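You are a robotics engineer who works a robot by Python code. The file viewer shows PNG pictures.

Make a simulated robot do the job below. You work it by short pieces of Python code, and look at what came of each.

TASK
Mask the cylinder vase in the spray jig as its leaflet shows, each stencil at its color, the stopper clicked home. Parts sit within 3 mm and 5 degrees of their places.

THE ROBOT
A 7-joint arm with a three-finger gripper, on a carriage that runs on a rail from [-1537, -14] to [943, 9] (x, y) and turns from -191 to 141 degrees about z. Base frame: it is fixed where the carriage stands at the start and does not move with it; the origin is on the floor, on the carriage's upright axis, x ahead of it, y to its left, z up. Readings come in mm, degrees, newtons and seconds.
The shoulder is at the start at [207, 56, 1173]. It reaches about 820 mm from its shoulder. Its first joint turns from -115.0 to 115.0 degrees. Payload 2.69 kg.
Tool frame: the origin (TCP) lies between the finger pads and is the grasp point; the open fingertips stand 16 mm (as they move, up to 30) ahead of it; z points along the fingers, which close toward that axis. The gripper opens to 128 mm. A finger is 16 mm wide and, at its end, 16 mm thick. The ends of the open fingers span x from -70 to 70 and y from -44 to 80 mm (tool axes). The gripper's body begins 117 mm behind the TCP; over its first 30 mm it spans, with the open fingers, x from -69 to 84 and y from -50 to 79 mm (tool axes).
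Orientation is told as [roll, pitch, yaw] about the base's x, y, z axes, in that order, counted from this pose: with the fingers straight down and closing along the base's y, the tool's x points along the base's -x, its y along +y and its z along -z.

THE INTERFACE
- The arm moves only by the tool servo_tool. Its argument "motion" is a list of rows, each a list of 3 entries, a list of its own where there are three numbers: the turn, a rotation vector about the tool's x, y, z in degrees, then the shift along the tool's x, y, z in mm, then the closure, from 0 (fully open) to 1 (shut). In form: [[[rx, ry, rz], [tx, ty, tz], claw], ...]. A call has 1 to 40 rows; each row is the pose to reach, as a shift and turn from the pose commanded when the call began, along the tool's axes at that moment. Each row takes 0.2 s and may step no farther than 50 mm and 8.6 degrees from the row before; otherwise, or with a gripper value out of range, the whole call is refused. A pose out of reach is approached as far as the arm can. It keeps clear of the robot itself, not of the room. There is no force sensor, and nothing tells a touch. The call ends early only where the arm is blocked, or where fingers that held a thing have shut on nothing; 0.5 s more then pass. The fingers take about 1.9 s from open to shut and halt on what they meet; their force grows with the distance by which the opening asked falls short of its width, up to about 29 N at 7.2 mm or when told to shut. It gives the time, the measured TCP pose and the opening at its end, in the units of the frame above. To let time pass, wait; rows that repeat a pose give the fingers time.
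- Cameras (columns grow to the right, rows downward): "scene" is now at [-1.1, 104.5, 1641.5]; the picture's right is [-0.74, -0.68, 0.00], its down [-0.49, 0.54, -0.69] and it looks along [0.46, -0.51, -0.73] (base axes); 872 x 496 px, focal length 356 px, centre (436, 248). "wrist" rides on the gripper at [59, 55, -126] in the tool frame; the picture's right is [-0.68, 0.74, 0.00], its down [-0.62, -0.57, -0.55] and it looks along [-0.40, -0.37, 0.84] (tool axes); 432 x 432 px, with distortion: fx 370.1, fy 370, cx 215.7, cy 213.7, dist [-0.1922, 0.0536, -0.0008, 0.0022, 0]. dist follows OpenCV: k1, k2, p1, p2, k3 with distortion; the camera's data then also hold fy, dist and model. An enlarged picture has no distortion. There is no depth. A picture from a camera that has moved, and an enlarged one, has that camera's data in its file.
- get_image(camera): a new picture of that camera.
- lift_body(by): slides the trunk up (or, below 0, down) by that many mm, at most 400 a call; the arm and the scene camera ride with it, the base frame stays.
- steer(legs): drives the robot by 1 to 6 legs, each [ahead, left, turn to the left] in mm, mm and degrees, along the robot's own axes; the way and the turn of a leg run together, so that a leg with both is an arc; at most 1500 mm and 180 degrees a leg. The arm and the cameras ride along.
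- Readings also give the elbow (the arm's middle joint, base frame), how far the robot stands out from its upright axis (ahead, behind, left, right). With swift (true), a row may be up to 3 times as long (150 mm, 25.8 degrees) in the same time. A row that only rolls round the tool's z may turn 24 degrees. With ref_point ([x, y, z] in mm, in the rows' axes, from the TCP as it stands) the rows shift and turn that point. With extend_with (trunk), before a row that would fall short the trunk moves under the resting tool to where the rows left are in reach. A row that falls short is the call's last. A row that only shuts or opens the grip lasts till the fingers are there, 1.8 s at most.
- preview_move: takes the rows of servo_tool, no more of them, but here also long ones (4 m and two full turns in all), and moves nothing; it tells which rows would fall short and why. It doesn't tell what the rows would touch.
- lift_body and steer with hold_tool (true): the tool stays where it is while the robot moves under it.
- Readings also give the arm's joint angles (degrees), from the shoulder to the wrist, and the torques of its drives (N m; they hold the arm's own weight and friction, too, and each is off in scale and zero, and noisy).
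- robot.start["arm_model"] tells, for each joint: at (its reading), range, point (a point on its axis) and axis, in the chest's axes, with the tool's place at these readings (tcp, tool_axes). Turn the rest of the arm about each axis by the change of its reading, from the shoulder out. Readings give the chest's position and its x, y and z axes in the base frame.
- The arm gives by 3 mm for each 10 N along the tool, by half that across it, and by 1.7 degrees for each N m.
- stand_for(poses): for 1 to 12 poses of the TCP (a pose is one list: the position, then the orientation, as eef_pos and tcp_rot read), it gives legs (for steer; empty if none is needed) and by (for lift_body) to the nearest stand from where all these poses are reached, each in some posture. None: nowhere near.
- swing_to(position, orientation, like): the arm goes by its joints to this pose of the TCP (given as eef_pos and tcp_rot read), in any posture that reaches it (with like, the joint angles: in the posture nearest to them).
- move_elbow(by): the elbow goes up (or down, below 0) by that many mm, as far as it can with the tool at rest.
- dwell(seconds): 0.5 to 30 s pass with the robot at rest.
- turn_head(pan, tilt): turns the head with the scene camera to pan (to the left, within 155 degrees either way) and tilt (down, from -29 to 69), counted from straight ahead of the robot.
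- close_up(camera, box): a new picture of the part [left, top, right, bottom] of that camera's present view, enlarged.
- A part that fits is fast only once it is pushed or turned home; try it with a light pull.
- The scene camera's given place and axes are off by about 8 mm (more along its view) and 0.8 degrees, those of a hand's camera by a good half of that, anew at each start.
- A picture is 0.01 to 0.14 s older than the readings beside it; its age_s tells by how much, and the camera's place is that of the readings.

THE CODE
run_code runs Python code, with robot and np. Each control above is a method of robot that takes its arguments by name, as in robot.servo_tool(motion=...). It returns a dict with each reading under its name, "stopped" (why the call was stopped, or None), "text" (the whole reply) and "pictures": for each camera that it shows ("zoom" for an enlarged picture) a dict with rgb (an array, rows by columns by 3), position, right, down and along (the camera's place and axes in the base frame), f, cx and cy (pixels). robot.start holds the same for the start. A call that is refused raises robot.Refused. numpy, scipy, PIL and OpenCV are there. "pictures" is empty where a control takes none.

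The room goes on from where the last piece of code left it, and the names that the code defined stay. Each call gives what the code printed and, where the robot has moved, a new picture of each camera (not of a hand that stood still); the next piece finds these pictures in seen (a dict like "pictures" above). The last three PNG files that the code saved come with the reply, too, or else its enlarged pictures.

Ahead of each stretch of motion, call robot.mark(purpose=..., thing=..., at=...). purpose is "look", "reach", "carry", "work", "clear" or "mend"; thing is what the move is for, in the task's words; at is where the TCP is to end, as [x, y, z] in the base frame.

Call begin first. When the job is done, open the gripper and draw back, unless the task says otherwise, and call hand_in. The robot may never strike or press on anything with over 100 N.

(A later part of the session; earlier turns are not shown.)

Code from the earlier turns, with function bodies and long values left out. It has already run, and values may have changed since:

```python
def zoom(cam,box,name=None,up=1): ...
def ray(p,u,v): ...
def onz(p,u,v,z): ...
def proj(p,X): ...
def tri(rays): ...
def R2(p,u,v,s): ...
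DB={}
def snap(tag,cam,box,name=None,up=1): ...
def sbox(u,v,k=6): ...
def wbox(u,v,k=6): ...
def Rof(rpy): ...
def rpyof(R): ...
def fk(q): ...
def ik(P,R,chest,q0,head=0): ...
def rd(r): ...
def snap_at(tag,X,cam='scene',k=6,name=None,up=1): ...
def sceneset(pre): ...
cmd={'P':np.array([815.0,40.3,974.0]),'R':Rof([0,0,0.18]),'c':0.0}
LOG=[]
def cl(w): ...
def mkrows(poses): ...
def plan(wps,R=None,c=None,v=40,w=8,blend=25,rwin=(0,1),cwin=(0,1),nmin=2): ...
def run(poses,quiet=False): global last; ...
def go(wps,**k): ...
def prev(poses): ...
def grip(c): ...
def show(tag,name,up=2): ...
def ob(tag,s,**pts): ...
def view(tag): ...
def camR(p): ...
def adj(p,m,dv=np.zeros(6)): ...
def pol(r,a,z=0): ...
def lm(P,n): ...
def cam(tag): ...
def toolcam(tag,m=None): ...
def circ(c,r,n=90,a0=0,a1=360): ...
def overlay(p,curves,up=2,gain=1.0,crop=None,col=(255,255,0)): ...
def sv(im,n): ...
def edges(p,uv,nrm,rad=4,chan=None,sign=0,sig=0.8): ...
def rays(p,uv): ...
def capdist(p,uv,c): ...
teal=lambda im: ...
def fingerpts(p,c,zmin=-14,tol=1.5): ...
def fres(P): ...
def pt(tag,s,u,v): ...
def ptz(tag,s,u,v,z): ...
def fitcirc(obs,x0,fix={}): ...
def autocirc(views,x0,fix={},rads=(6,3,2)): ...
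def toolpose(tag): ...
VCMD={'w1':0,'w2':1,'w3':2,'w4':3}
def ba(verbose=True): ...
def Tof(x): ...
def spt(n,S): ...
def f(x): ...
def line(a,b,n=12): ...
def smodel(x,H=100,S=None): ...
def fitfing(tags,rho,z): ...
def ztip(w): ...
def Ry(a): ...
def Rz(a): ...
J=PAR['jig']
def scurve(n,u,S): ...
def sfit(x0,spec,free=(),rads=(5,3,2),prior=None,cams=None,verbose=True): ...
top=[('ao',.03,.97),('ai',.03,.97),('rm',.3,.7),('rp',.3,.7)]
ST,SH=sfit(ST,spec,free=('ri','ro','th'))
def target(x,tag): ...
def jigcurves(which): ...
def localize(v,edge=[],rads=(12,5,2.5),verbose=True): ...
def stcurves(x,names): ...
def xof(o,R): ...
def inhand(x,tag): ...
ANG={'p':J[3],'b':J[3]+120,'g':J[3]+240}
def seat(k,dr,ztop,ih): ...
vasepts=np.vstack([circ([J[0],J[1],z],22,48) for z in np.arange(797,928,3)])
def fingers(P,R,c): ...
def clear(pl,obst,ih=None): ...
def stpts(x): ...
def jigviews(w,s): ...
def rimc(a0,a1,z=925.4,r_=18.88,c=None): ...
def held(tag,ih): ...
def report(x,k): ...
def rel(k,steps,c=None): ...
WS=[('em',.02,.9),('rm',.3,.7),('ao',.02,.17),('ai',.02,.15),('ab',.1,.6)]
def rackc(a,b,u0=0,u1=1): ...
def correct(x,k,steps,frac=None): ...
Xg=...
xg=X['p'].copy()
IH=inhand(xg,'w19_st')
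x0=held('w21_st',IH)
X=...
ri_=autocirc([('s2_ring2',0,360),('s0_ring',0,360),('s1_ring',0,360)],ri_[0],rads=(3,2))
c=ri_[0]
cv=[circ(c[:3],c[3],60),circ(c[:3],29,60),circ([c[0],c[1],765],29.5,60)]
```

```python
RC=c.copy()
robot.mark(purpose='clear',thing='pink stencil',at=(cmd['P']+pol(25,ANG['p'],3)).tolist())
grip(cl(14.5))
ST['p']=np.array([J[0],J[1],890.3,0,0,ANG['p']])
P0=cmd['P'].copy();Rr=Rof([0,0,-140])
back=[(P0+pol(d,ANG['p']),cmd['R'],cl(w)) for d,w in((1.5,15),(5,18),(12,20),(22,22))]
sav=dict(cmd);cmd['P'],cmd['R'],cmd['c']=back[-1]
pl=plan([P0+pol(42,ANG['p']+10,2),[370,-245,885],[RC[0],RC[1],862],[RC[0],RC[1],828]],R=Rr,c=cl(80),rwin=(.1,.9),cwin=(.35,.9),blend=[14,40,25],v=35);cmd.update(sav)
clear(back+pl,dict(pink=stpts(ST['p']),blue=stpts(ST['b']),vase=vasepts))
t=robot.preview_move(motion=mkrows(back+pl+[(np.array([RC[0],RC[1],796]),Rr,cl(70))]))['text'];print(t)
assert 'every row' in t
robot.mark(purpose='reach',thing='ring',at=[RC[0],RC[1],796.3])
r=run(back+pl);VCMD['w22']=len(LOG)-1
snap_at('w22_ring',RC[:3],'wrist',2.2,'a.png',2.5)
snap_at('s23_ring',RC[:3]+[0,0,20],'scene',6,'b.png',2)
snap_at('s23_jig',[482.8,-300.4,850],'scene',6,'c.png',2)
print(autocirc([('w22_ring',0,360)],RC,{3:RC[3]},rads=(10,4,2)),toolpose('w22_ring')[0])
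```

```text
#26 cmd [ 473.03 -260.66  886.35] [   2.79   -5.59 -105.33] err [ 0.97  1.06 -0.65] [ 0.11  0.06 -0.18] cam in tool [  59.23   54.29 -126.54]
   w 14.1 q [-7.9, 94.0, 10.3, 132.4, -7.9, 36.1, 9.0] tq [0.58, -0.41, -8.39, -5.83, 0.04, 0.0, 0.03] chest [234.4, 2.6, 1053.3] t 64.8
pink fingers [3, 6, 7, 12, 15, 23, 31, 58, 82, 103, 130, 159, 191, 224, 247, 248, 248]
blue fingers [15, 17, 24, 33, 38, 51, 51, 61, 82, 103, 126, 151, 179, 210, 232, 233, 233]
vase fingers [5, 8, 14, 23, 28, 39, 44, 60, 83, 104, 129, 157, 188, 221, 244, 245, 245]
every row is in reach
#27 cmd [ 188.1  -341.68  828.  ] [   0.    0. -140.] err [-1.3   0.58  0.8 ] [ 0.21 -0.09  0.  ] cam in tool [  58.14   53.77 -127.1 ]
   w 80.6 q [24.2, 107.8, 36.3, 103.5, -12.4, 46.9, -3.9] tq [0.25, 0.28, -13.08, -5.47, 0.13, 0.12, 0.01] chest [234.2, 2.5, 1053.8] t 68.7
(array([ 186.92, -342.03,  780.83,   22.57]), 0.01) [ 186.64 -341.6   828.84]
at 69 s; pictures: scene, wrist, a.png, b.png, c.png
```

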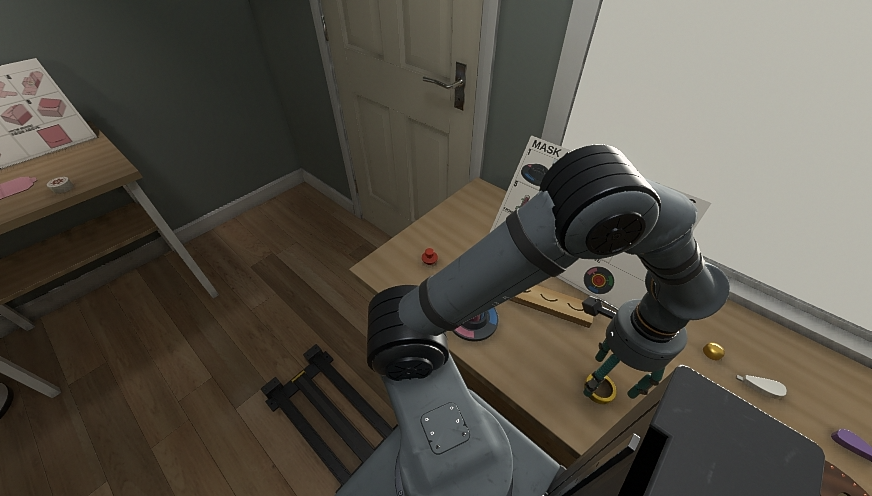

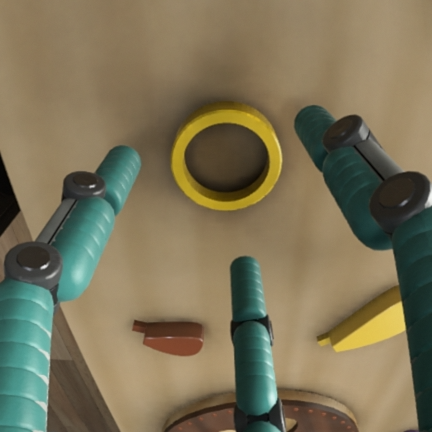

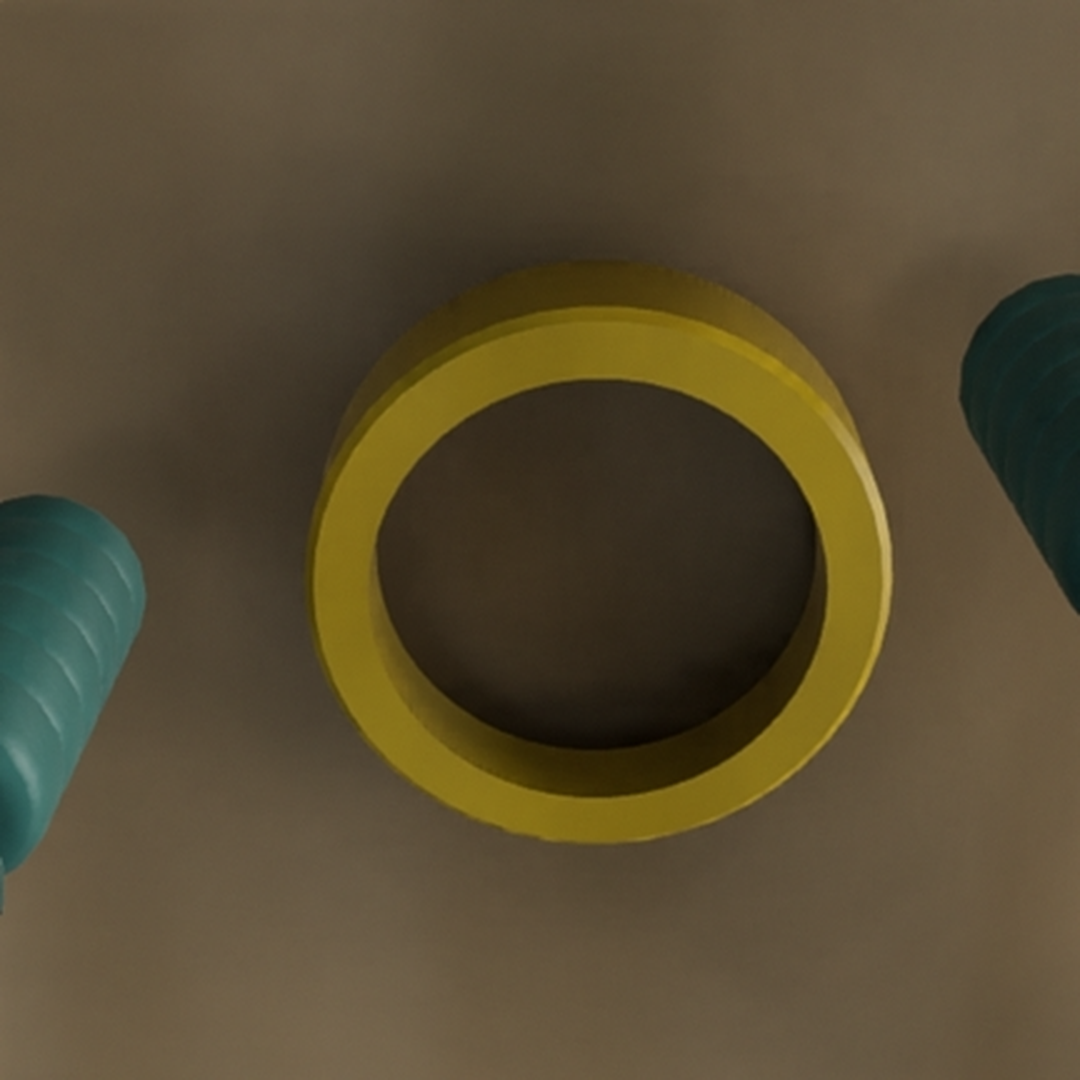

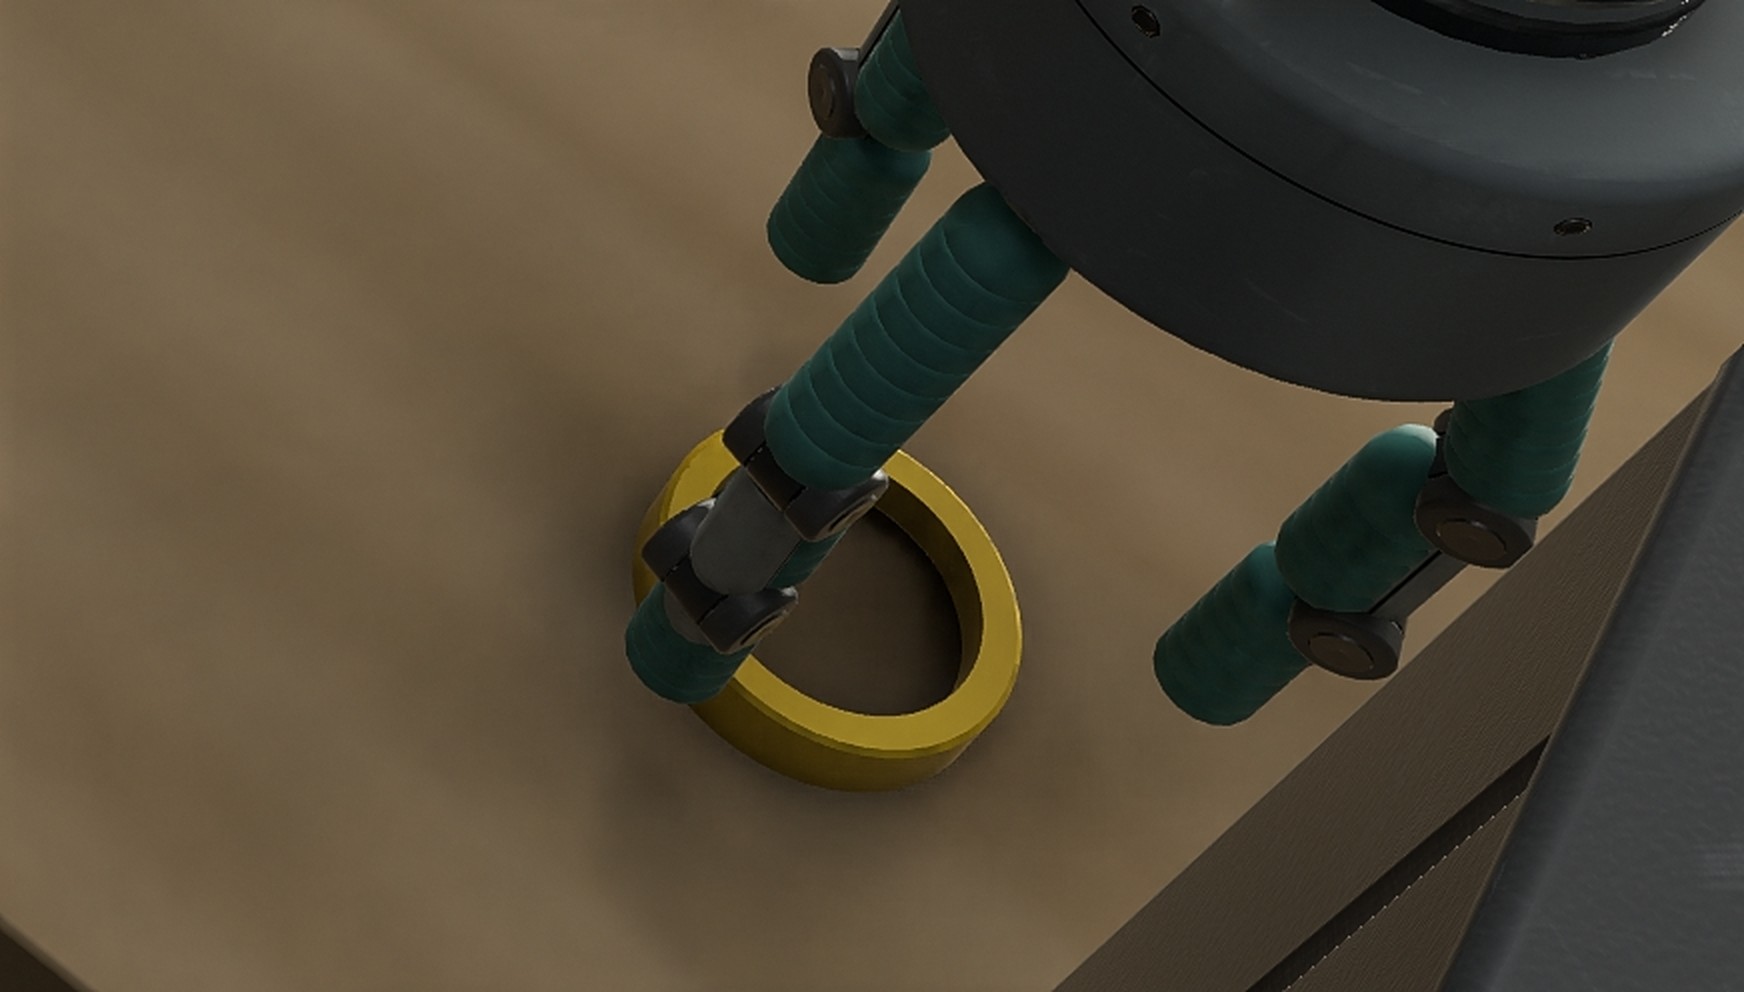

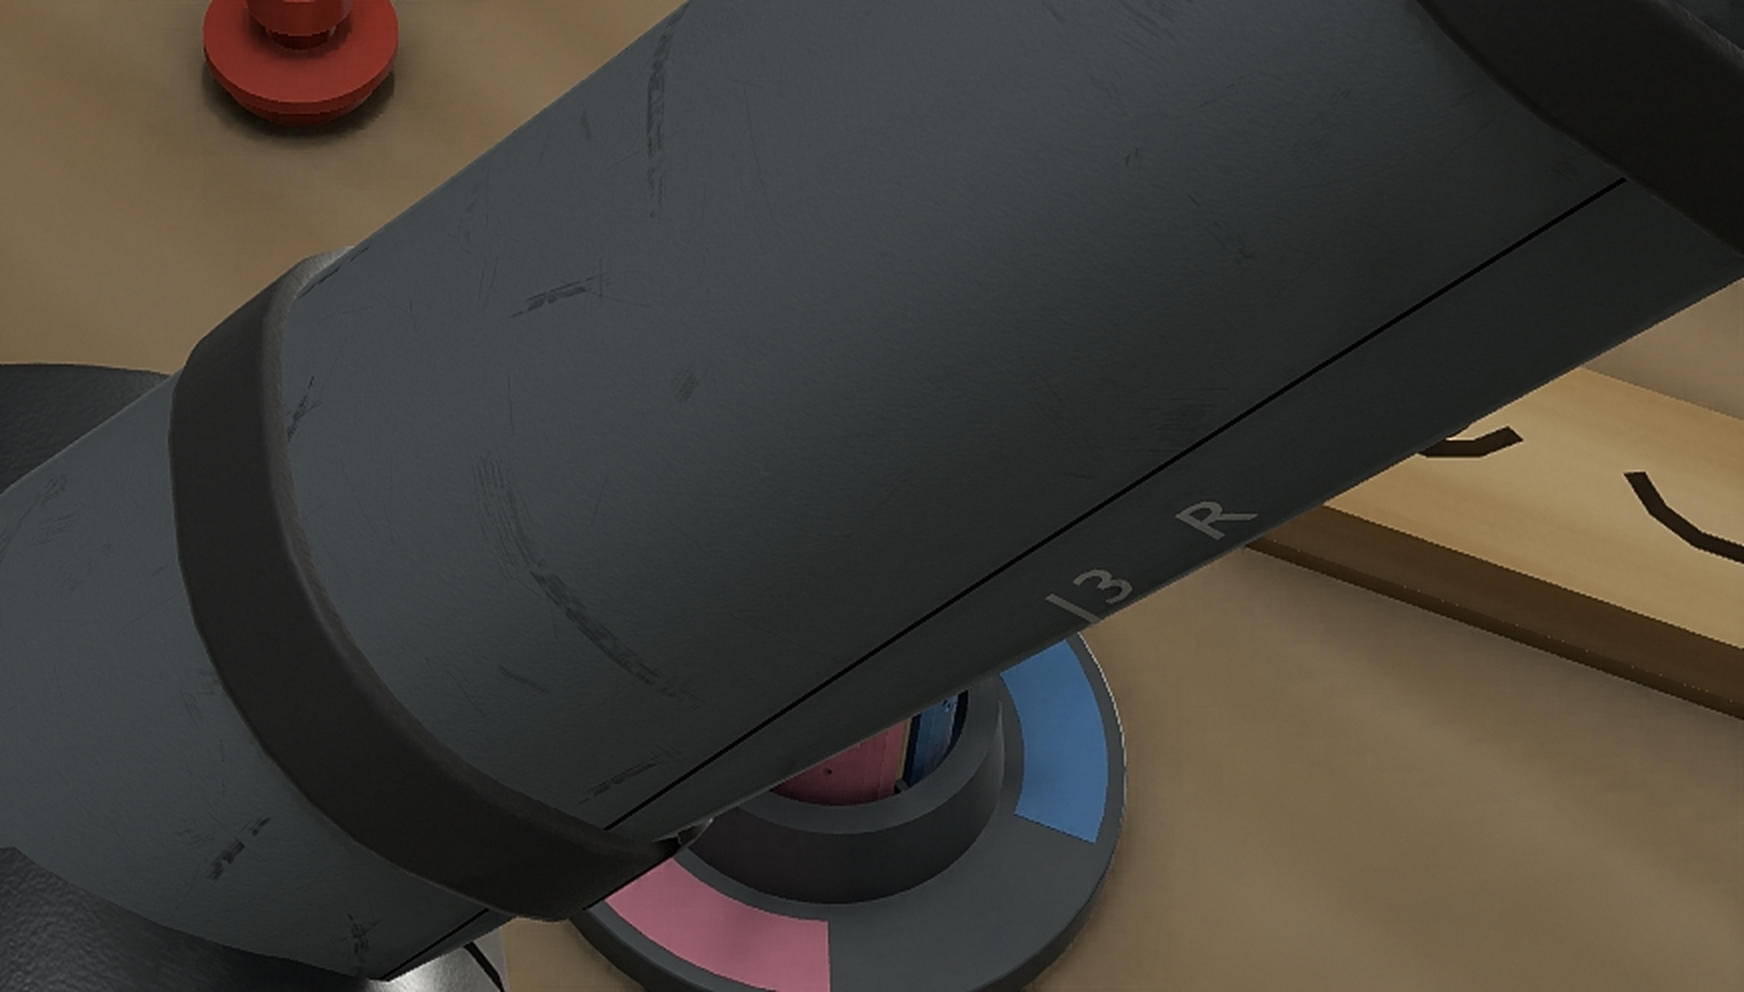

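```python
Pq=cmd['P']+[.3,-.4,-31.4]
r=run(plan([Pq],c=cl(68),v=14)+[(Pq,cmd['R'],cl(50))])
snap('w23_ring','wrist',wbox(227,180,2.2));print(autocirc([(toolcam('w23_ring'),0,360)],[0,0,16.7,RC[3]],{3:RC[3]},rads=(10,4,2)))
assert 55<r['gripper_width']<60
robot.mark(purpose='carry',thing='ring',at=[482.7,-300.5,916])
r=go([[Pq[0],Pq[1],860],[380,-315,992],[482.6,-300.6,992],[482.6,-300.6,963]],blend=[30,50,15],v=38)
def ringviews(w,s,z=920):
    VCMD[w]=len(LOG)-1
    snap(w+'_ring','wrist',wbox(227,180,2.2));snap_at(w+'_jig',J[:3],'wrist',2.2);snap_at(s+'_jig',[J[0],J[1],850],'scene',6);snap_at(s+'_top',[J[0],J[1],z],'scene',6)
    sv(np.hstack([overlay(DB[w+'_jig'],[],2,1.3),overlay(DB[w+'_ring'],[],2,1.3)]),'a.png');sv(overlay(DB[s+'_top'],[],3,1.3,[250,100,630,496]),'b.png')
ringviews('w24','s24')
```

```text
#28 cmd [ 188.4  -342.08  796.6 ] [   0.    0. -140.] err [ 0.1  -0.72  0.  ] [ 0.27 -0.17 -0.1 ] cam in tool [  58.07   55.41 -126.9 ]
   w 57.1 q [23.3, 108.2, 41.0, 103.7, -10.8, 41.2, -1.8] tq [0.69, -0.5, -13.3, -5.43, 0.02, 0.21, 0.02] chest [234.4, 2.6, 1053.8] t 70.8
(array([-0.11,  0.  , 16.33, 22.57]), 0.02)
#29 cmd [ 482.6 -300.6  963. ] [   0.    0. -140.] err [ 2.1  0.  -0.5] [ 0.21 -0.09 -0.1 ] cam in tool [  60.87   56.43 -126.1 ]
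   w 57.1 q [-0.7, 84.7, 10.8, 109.3, -19.5, 70.7, 36.7] tq [0.77, -0.49, -9.27, -7.01, 0.05, 0.22, -0.04] chest [234.3, 2.6, 1053.8] t 74.2
at 74 s; pictures: scene, wrist, a.png, b.png
```

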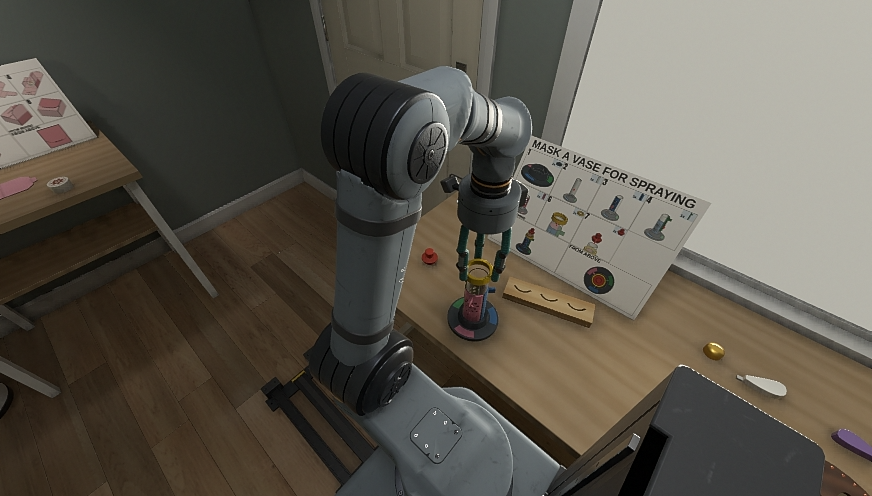

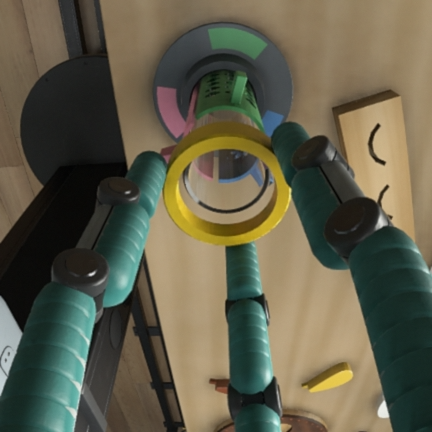

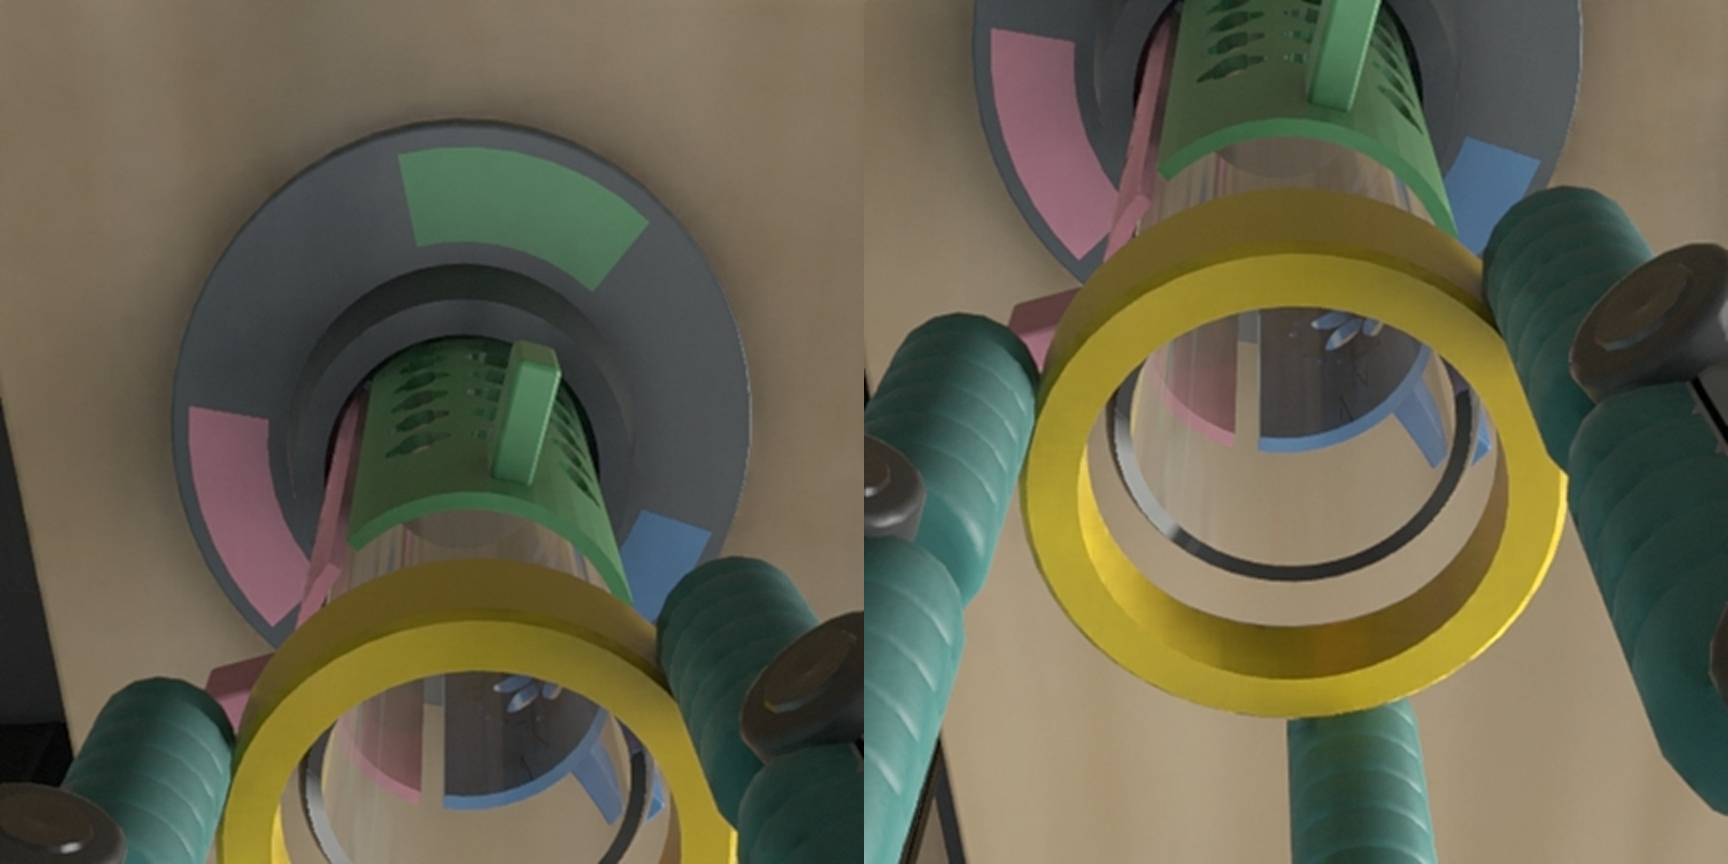

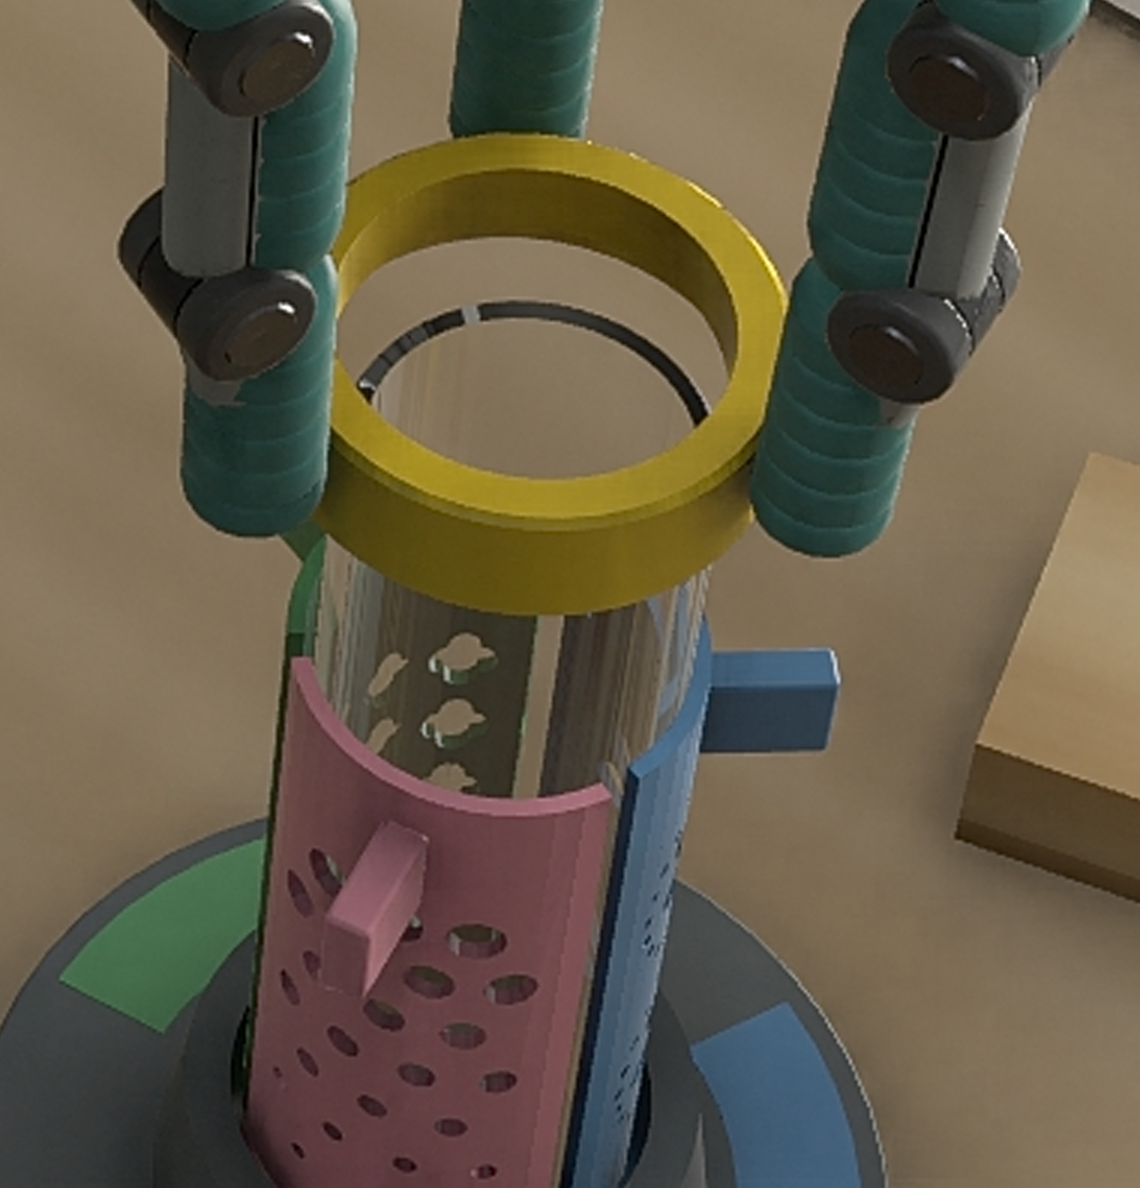

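```python
pc=jigcurves('p');bc=jigcurves('b')
WJ=jigcurves('g')+[pc[0],pc[2],bc[3],lambda u:pc[1](.6*u)]
localize('w24',[('w24_jig',WJ)]);localize('s24',[('s24_jig',jigcurves('bp'))])
rg,e=autocirc([('w24_ring',0,360),('s24_top',70,380)],[483,-300.6,946.5,RC[3]],rads=(8,4,2));print('ring',rg,e)
rm,e=autocirc([('w24_ring',110,260),('s24_top',245,355)],[482.6,-300.5,925.3,19],{3:19.0},rads=(5,3,2));print('rim',rm,e)
X,_=sfit({'p':np.array([482.6,-298.6,890.5,-1.,-.25,104.1]),'g':np.array([483.1,-300.5,890.1,0,0,344.3])},
 [('p','s24_jig',top+[('em',.03,.85),('ep',.03,.85)]),('p','w24_jig',[('rm',.3,.7),('ao',.01,.1),('ai',.01,.1)]),('g','w24_jig',[('ao',.05,.97),('ai',.05,.97),('rp',.3,.7)]),('g','s24_jig',[('rp',.3,.7),('ao',.8,.98)])],rads=(8,6,4,3,2),prior=.7)
report(X['p'],'p');report(X['g'],'g')
cv=smodel(X['p'],105)+smodel(X['g'],105)[:2]+[circ(rg[:3],rg[3]),circ(rm[:3],rm[3])]
sv(np.hstack([overlay(cam('w24_ring'),cv,2,1.4),overlay(cam('s24_top'),cv,3,1.4,[290,140,578,428])]),'a.png')
```

```text
w24 n 56 med 0.36 inl 0.98 tool err [1.4  0.1  0.08] [ 0.11 -0.02 -0.1 ]
s24 n 55 med 0.04 inl 1.0 [-0.    0.04  0.11 -0.01 -0.   -0.01]
ring [ 483.78 -300.44  946.45   22.63] 0.07
rim [ 482.17 -300.85  925.59   19.  ] 0.05
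p [ 482.46 -299.89  889.61   -0.46   -0.42  103.29] +- [0.17 0.15 0.28 0.89 0.57 0.47]
g [ 483.39 -300.47  889.59   -0.32   -0.15  344.55] +- [0.11 0.12 0.6  1.27 1.34 0.44]
{} []
top centre (rad,tan,z) [  0.83   0.3  889.61] | r 22.53 a -54.9 | r 23.14 a -0.1 | r 23.04 a 54.1 
bottom centre (rad,tan,z) [ -0.17  -0.24 784.61] | r 22.43 a -57.8 | r 22.14 a -1.5 | r 22.01 a 55.4 
top centre (rad,tan,z) [  0.38   0.26 889.59] | r 22.31 a -54.6 | r 22.69 a 1.1 | r 22.74 a 56.2 
bottom centre (rad,tan,z) [  0.81  -0.23 784.6 ] | r 22.96 a -54.5 | r 23.12 a -0.2 | r 22.58 a 54.6
at 74 s; pictures: a.png
```

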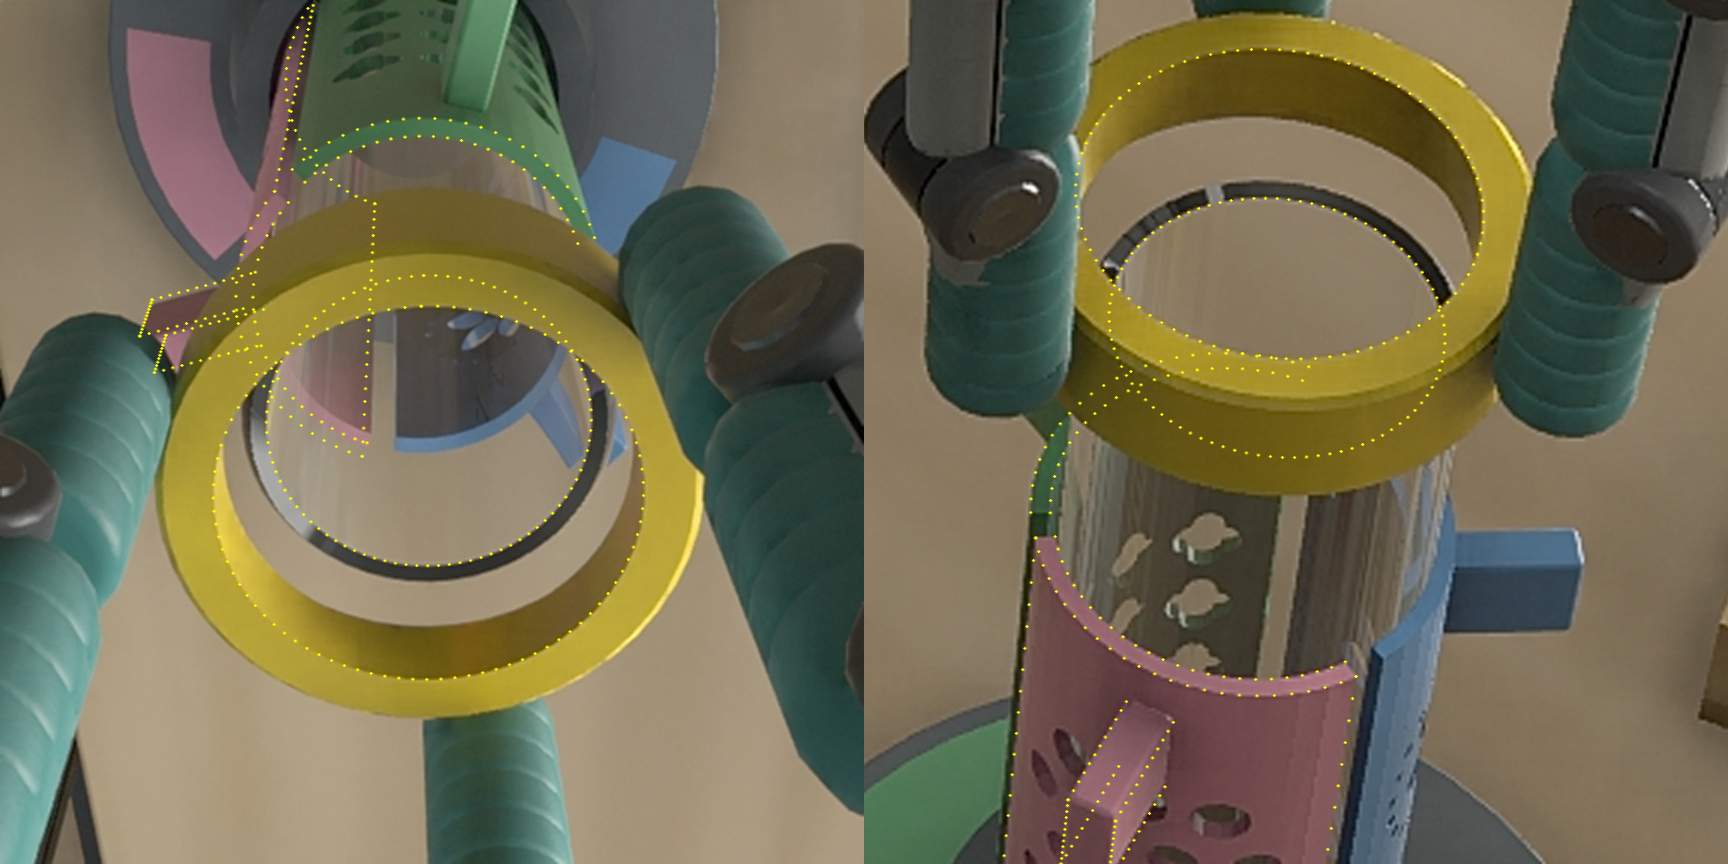

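```python
def relb(steps): return [(cmd['P']+np.array(s_,float),cmd['R'],cmd['c']) for s_ in steps]
r=run(relb([(-.9,-.2,-1),(-1.3,-.35,-3),(-1.3,-.35,-6),(-1.3,-.35,-8.5)]))
ringviews('w25','s25')
localize('w25',[('w25_jig',WJ)]);localize('s25',[('s25_jig',jigcurves('bp'))])
rg,e=autocirc([('w25_ring',0,360),('s25_top',70,380)],[482.2,-300.8,938,RC[3]],rads=(8,4,2));print('ring',rg,e)
rm,e=autocirc([('w25_ring',110,260),('s25_top',245,355)],rm,{3:19.0},rads=(3,2));print('rim',rm,e)
```

```text
#30 cmd [ 481.3  -300.95  954.5 ] [   0.    0. -140.] err [ 0.9  -0.25 -0.8 ] [ 0.21 -0.09 -0.1 ] cam in tool [  59.65   55.86 -125.8 ]
   w 57.1 q [-0.9, 85.3, 11.5, 110.3, -18.8, 68.5, 37.0] tq [1.07, -0.83, -9.03, -7.15, -0.06, 0.24, 0.04] chest [234.3, 2.7, 1053.8] t 75.4
w25 n 55 med 0.26 inl 0.98 tool err [ 0.67 -0.14  0.53] [ 0.11 -0.02 -0.06]
s25 n 55 med 0.02 inl 1.0 [-0.01  0.02  0.1  -0.01  0.   -0.01]
ring [ 481.73 -301.01  938.37   22.63] 0.08
rim [ 482.19 -300.95  925.5    19.  ] 0.06
at 75 s; pictures: scene, wrist, a.png, b.png
```

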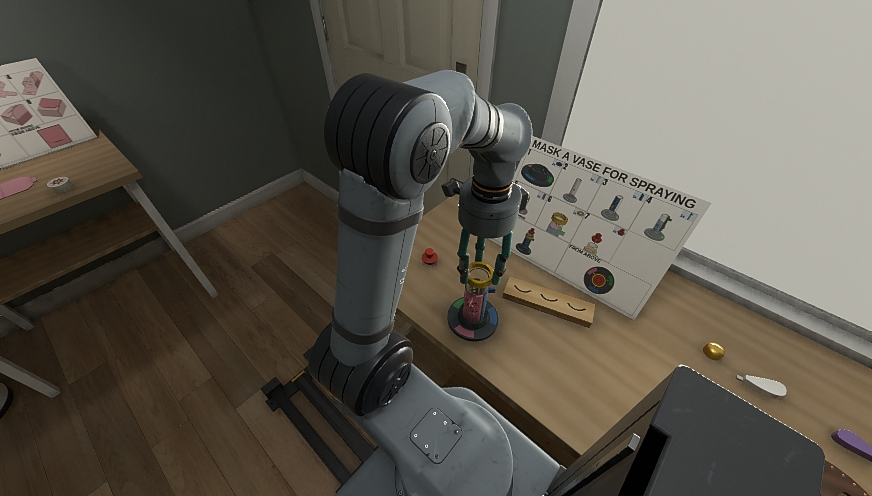

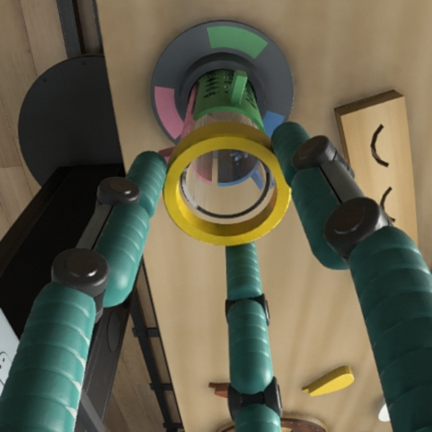

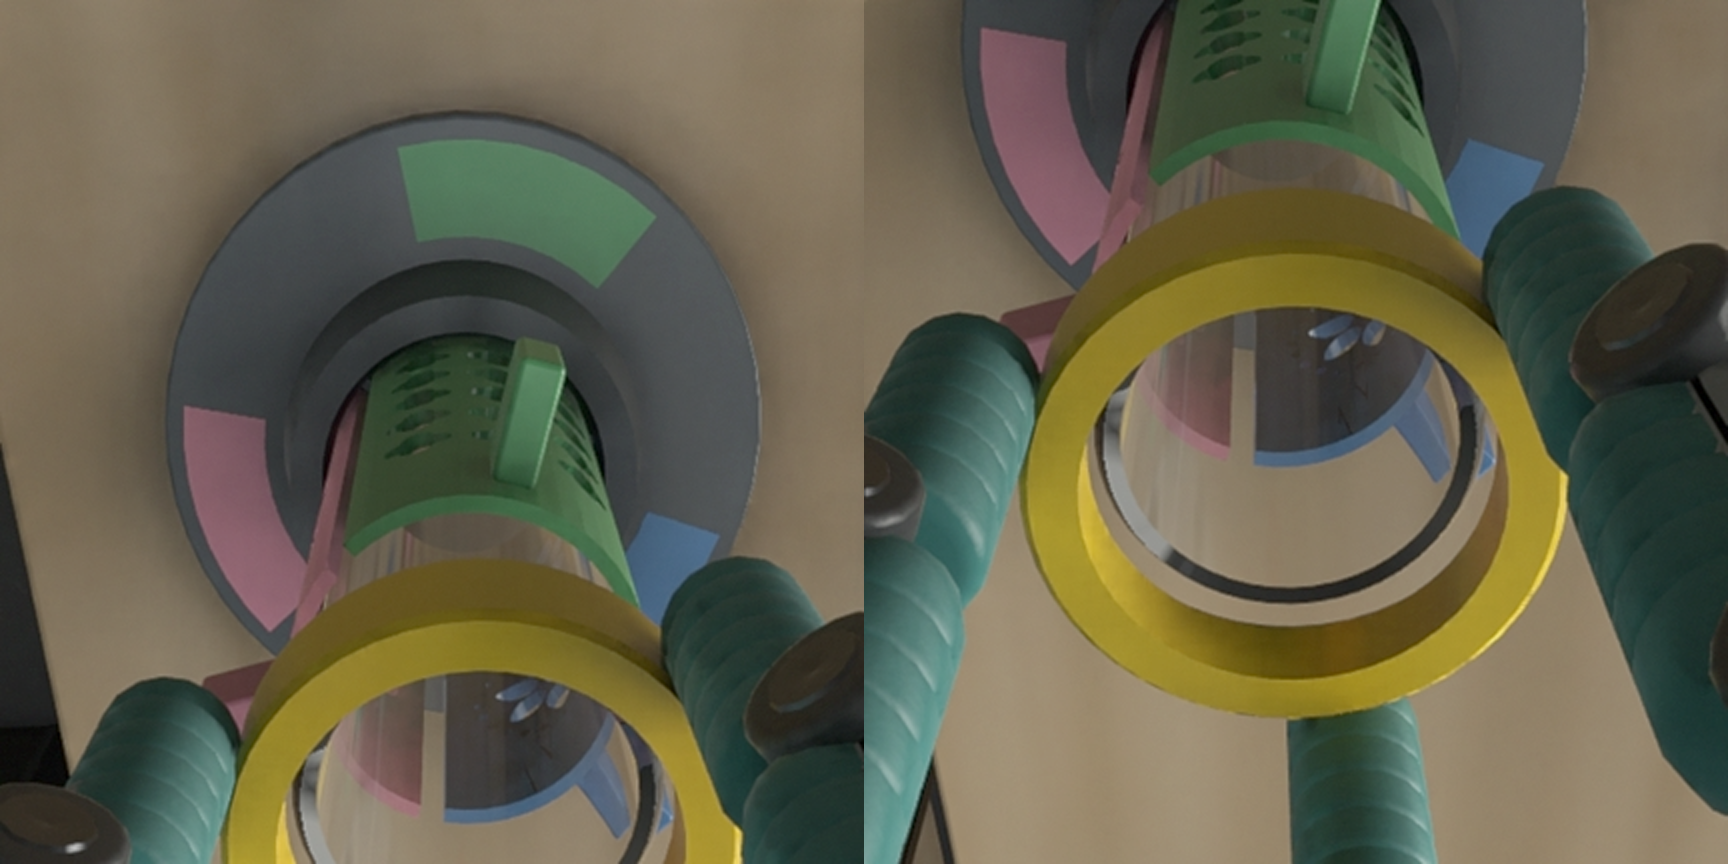

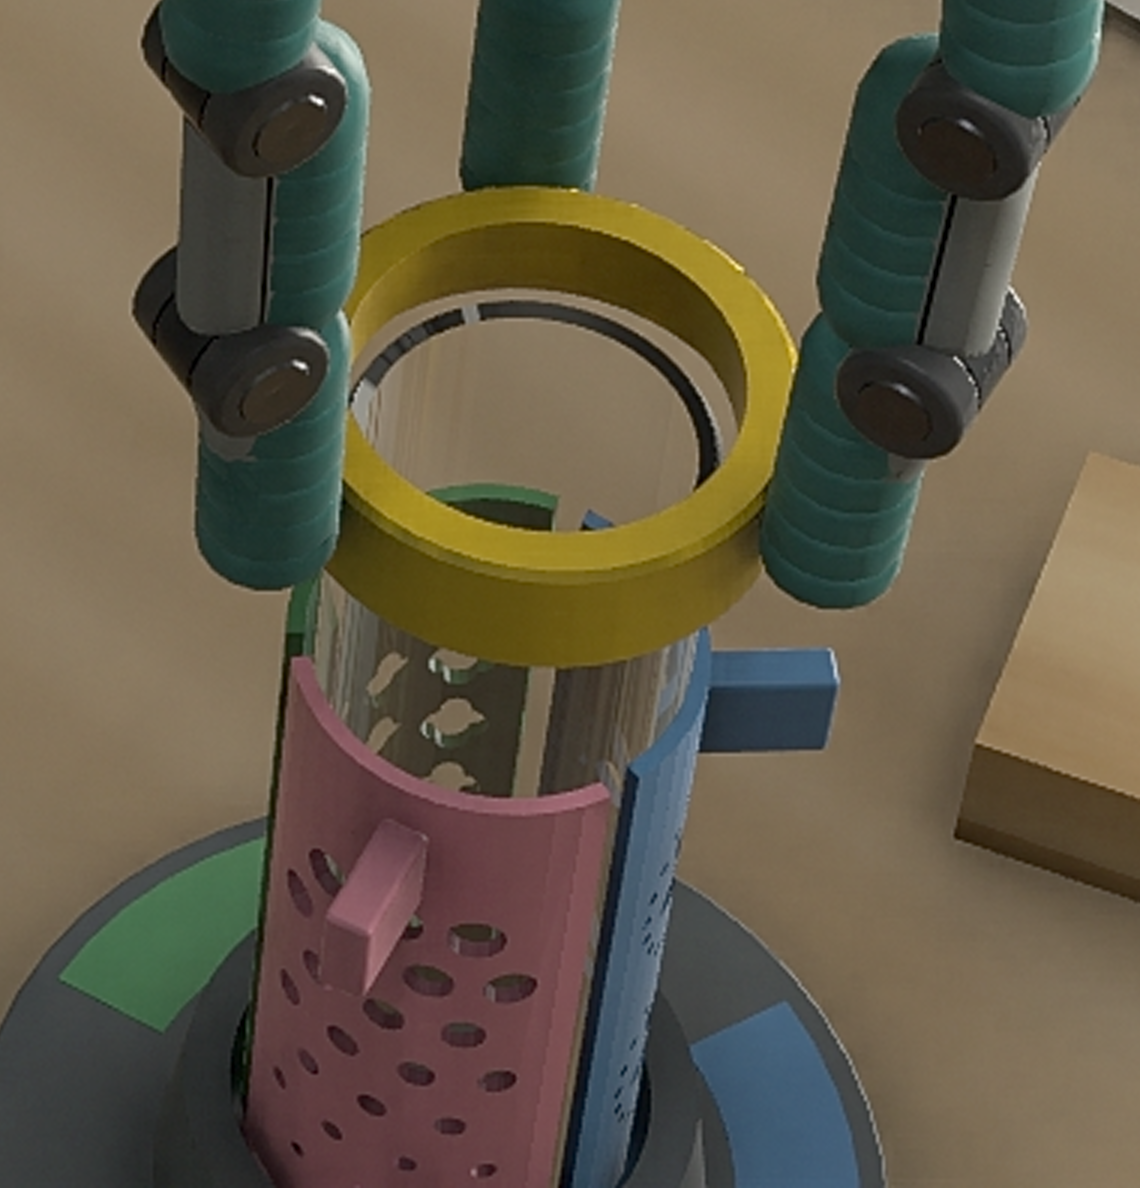

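```python
print('bore lower edge',autocirc([('w25_ring',130,240),('s25_top',250,350)],[rg[0],rg[1],rg[2]-9.5,22.6],{0:rg[0],1:rg[1],3:22.6},rads=(6,3,2))[0]-rg)
print('bottom edge',autocirc([('w25_ring',-40,55),('s25_top',85,165)],[rg[0],rg[1],rg[2]-15,29.1],{0:rg[0],1:rg[1]},rads=(6,3,2))[0]-[0,0,rg[2],0])
r=run(relb([(.4,.05,-1.2),(.4,.05,-3.2),(.4,.05,-5.5),(.45,.1,-9),(.5,.15,-14),(.55,.2,-19),(.6,.25,-24),(.6,.25,-28.5),(.6,.25,-31.5)]))
ringviews('w26','s26')
localize('w26',[('w26_jig',WJ)]);localize('s26',[('s26_jig',jigcurves('bp'))])
rg,e=autocirc([('w26_ring',-60,75),('s26_top',85,185)],[482.4,-300.8,906.9,22.63],{3:22.63},rads=(6,4,2));print('ring',rg,e,toolpose('w26_ring')[0]-rg[:3])
rm,e=autocirc([('w26_ring',0,360),('s26_top',245,355)],rm,{3:19.0},rads=(3,2));print('rim',rm,e)
```

```text
bore lower edge [  0.     0.   -10.64  -0.03]
bottom edge [ 481.73 -301.01  -16.1    28.98]
#31 cmd [ 481.9 -300.7  923. ] [   0.    0. -140.] err [ 0.8  0.1 -0.7] [ 0.21 -0.09 -0.1 ] cam in tool [  58.34   55.09 -126.  ]
   w 57.1 q [-2.4, 86.8, 15.1, 113.6, -16.2, 60.2, 39.7] tq [0.31, -0.18, -9.72, -6.21, 0.13, 0.07, -0.01] chest [234.3, 2.6, 1053.8] t 77.5
w26 n 51 med 0.28 inl 0.94 tool err [ 0.44 -0.44  0.62] [ 0.1  -0.01 -0.02]
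s26 n 55 med 0.01 inl 1.0 [-0.03  0.04  0.12 -0.01  0.   -0.01]
ring [ 482.12 -301.18  907.02   22.63] 0.06 [ 0.23  0.04 16.59]
rim [ 482.17 -300.89  925.55   19.  ] 0.04
at 78 s; pictures: scene, wrist, a.png, b.png
```

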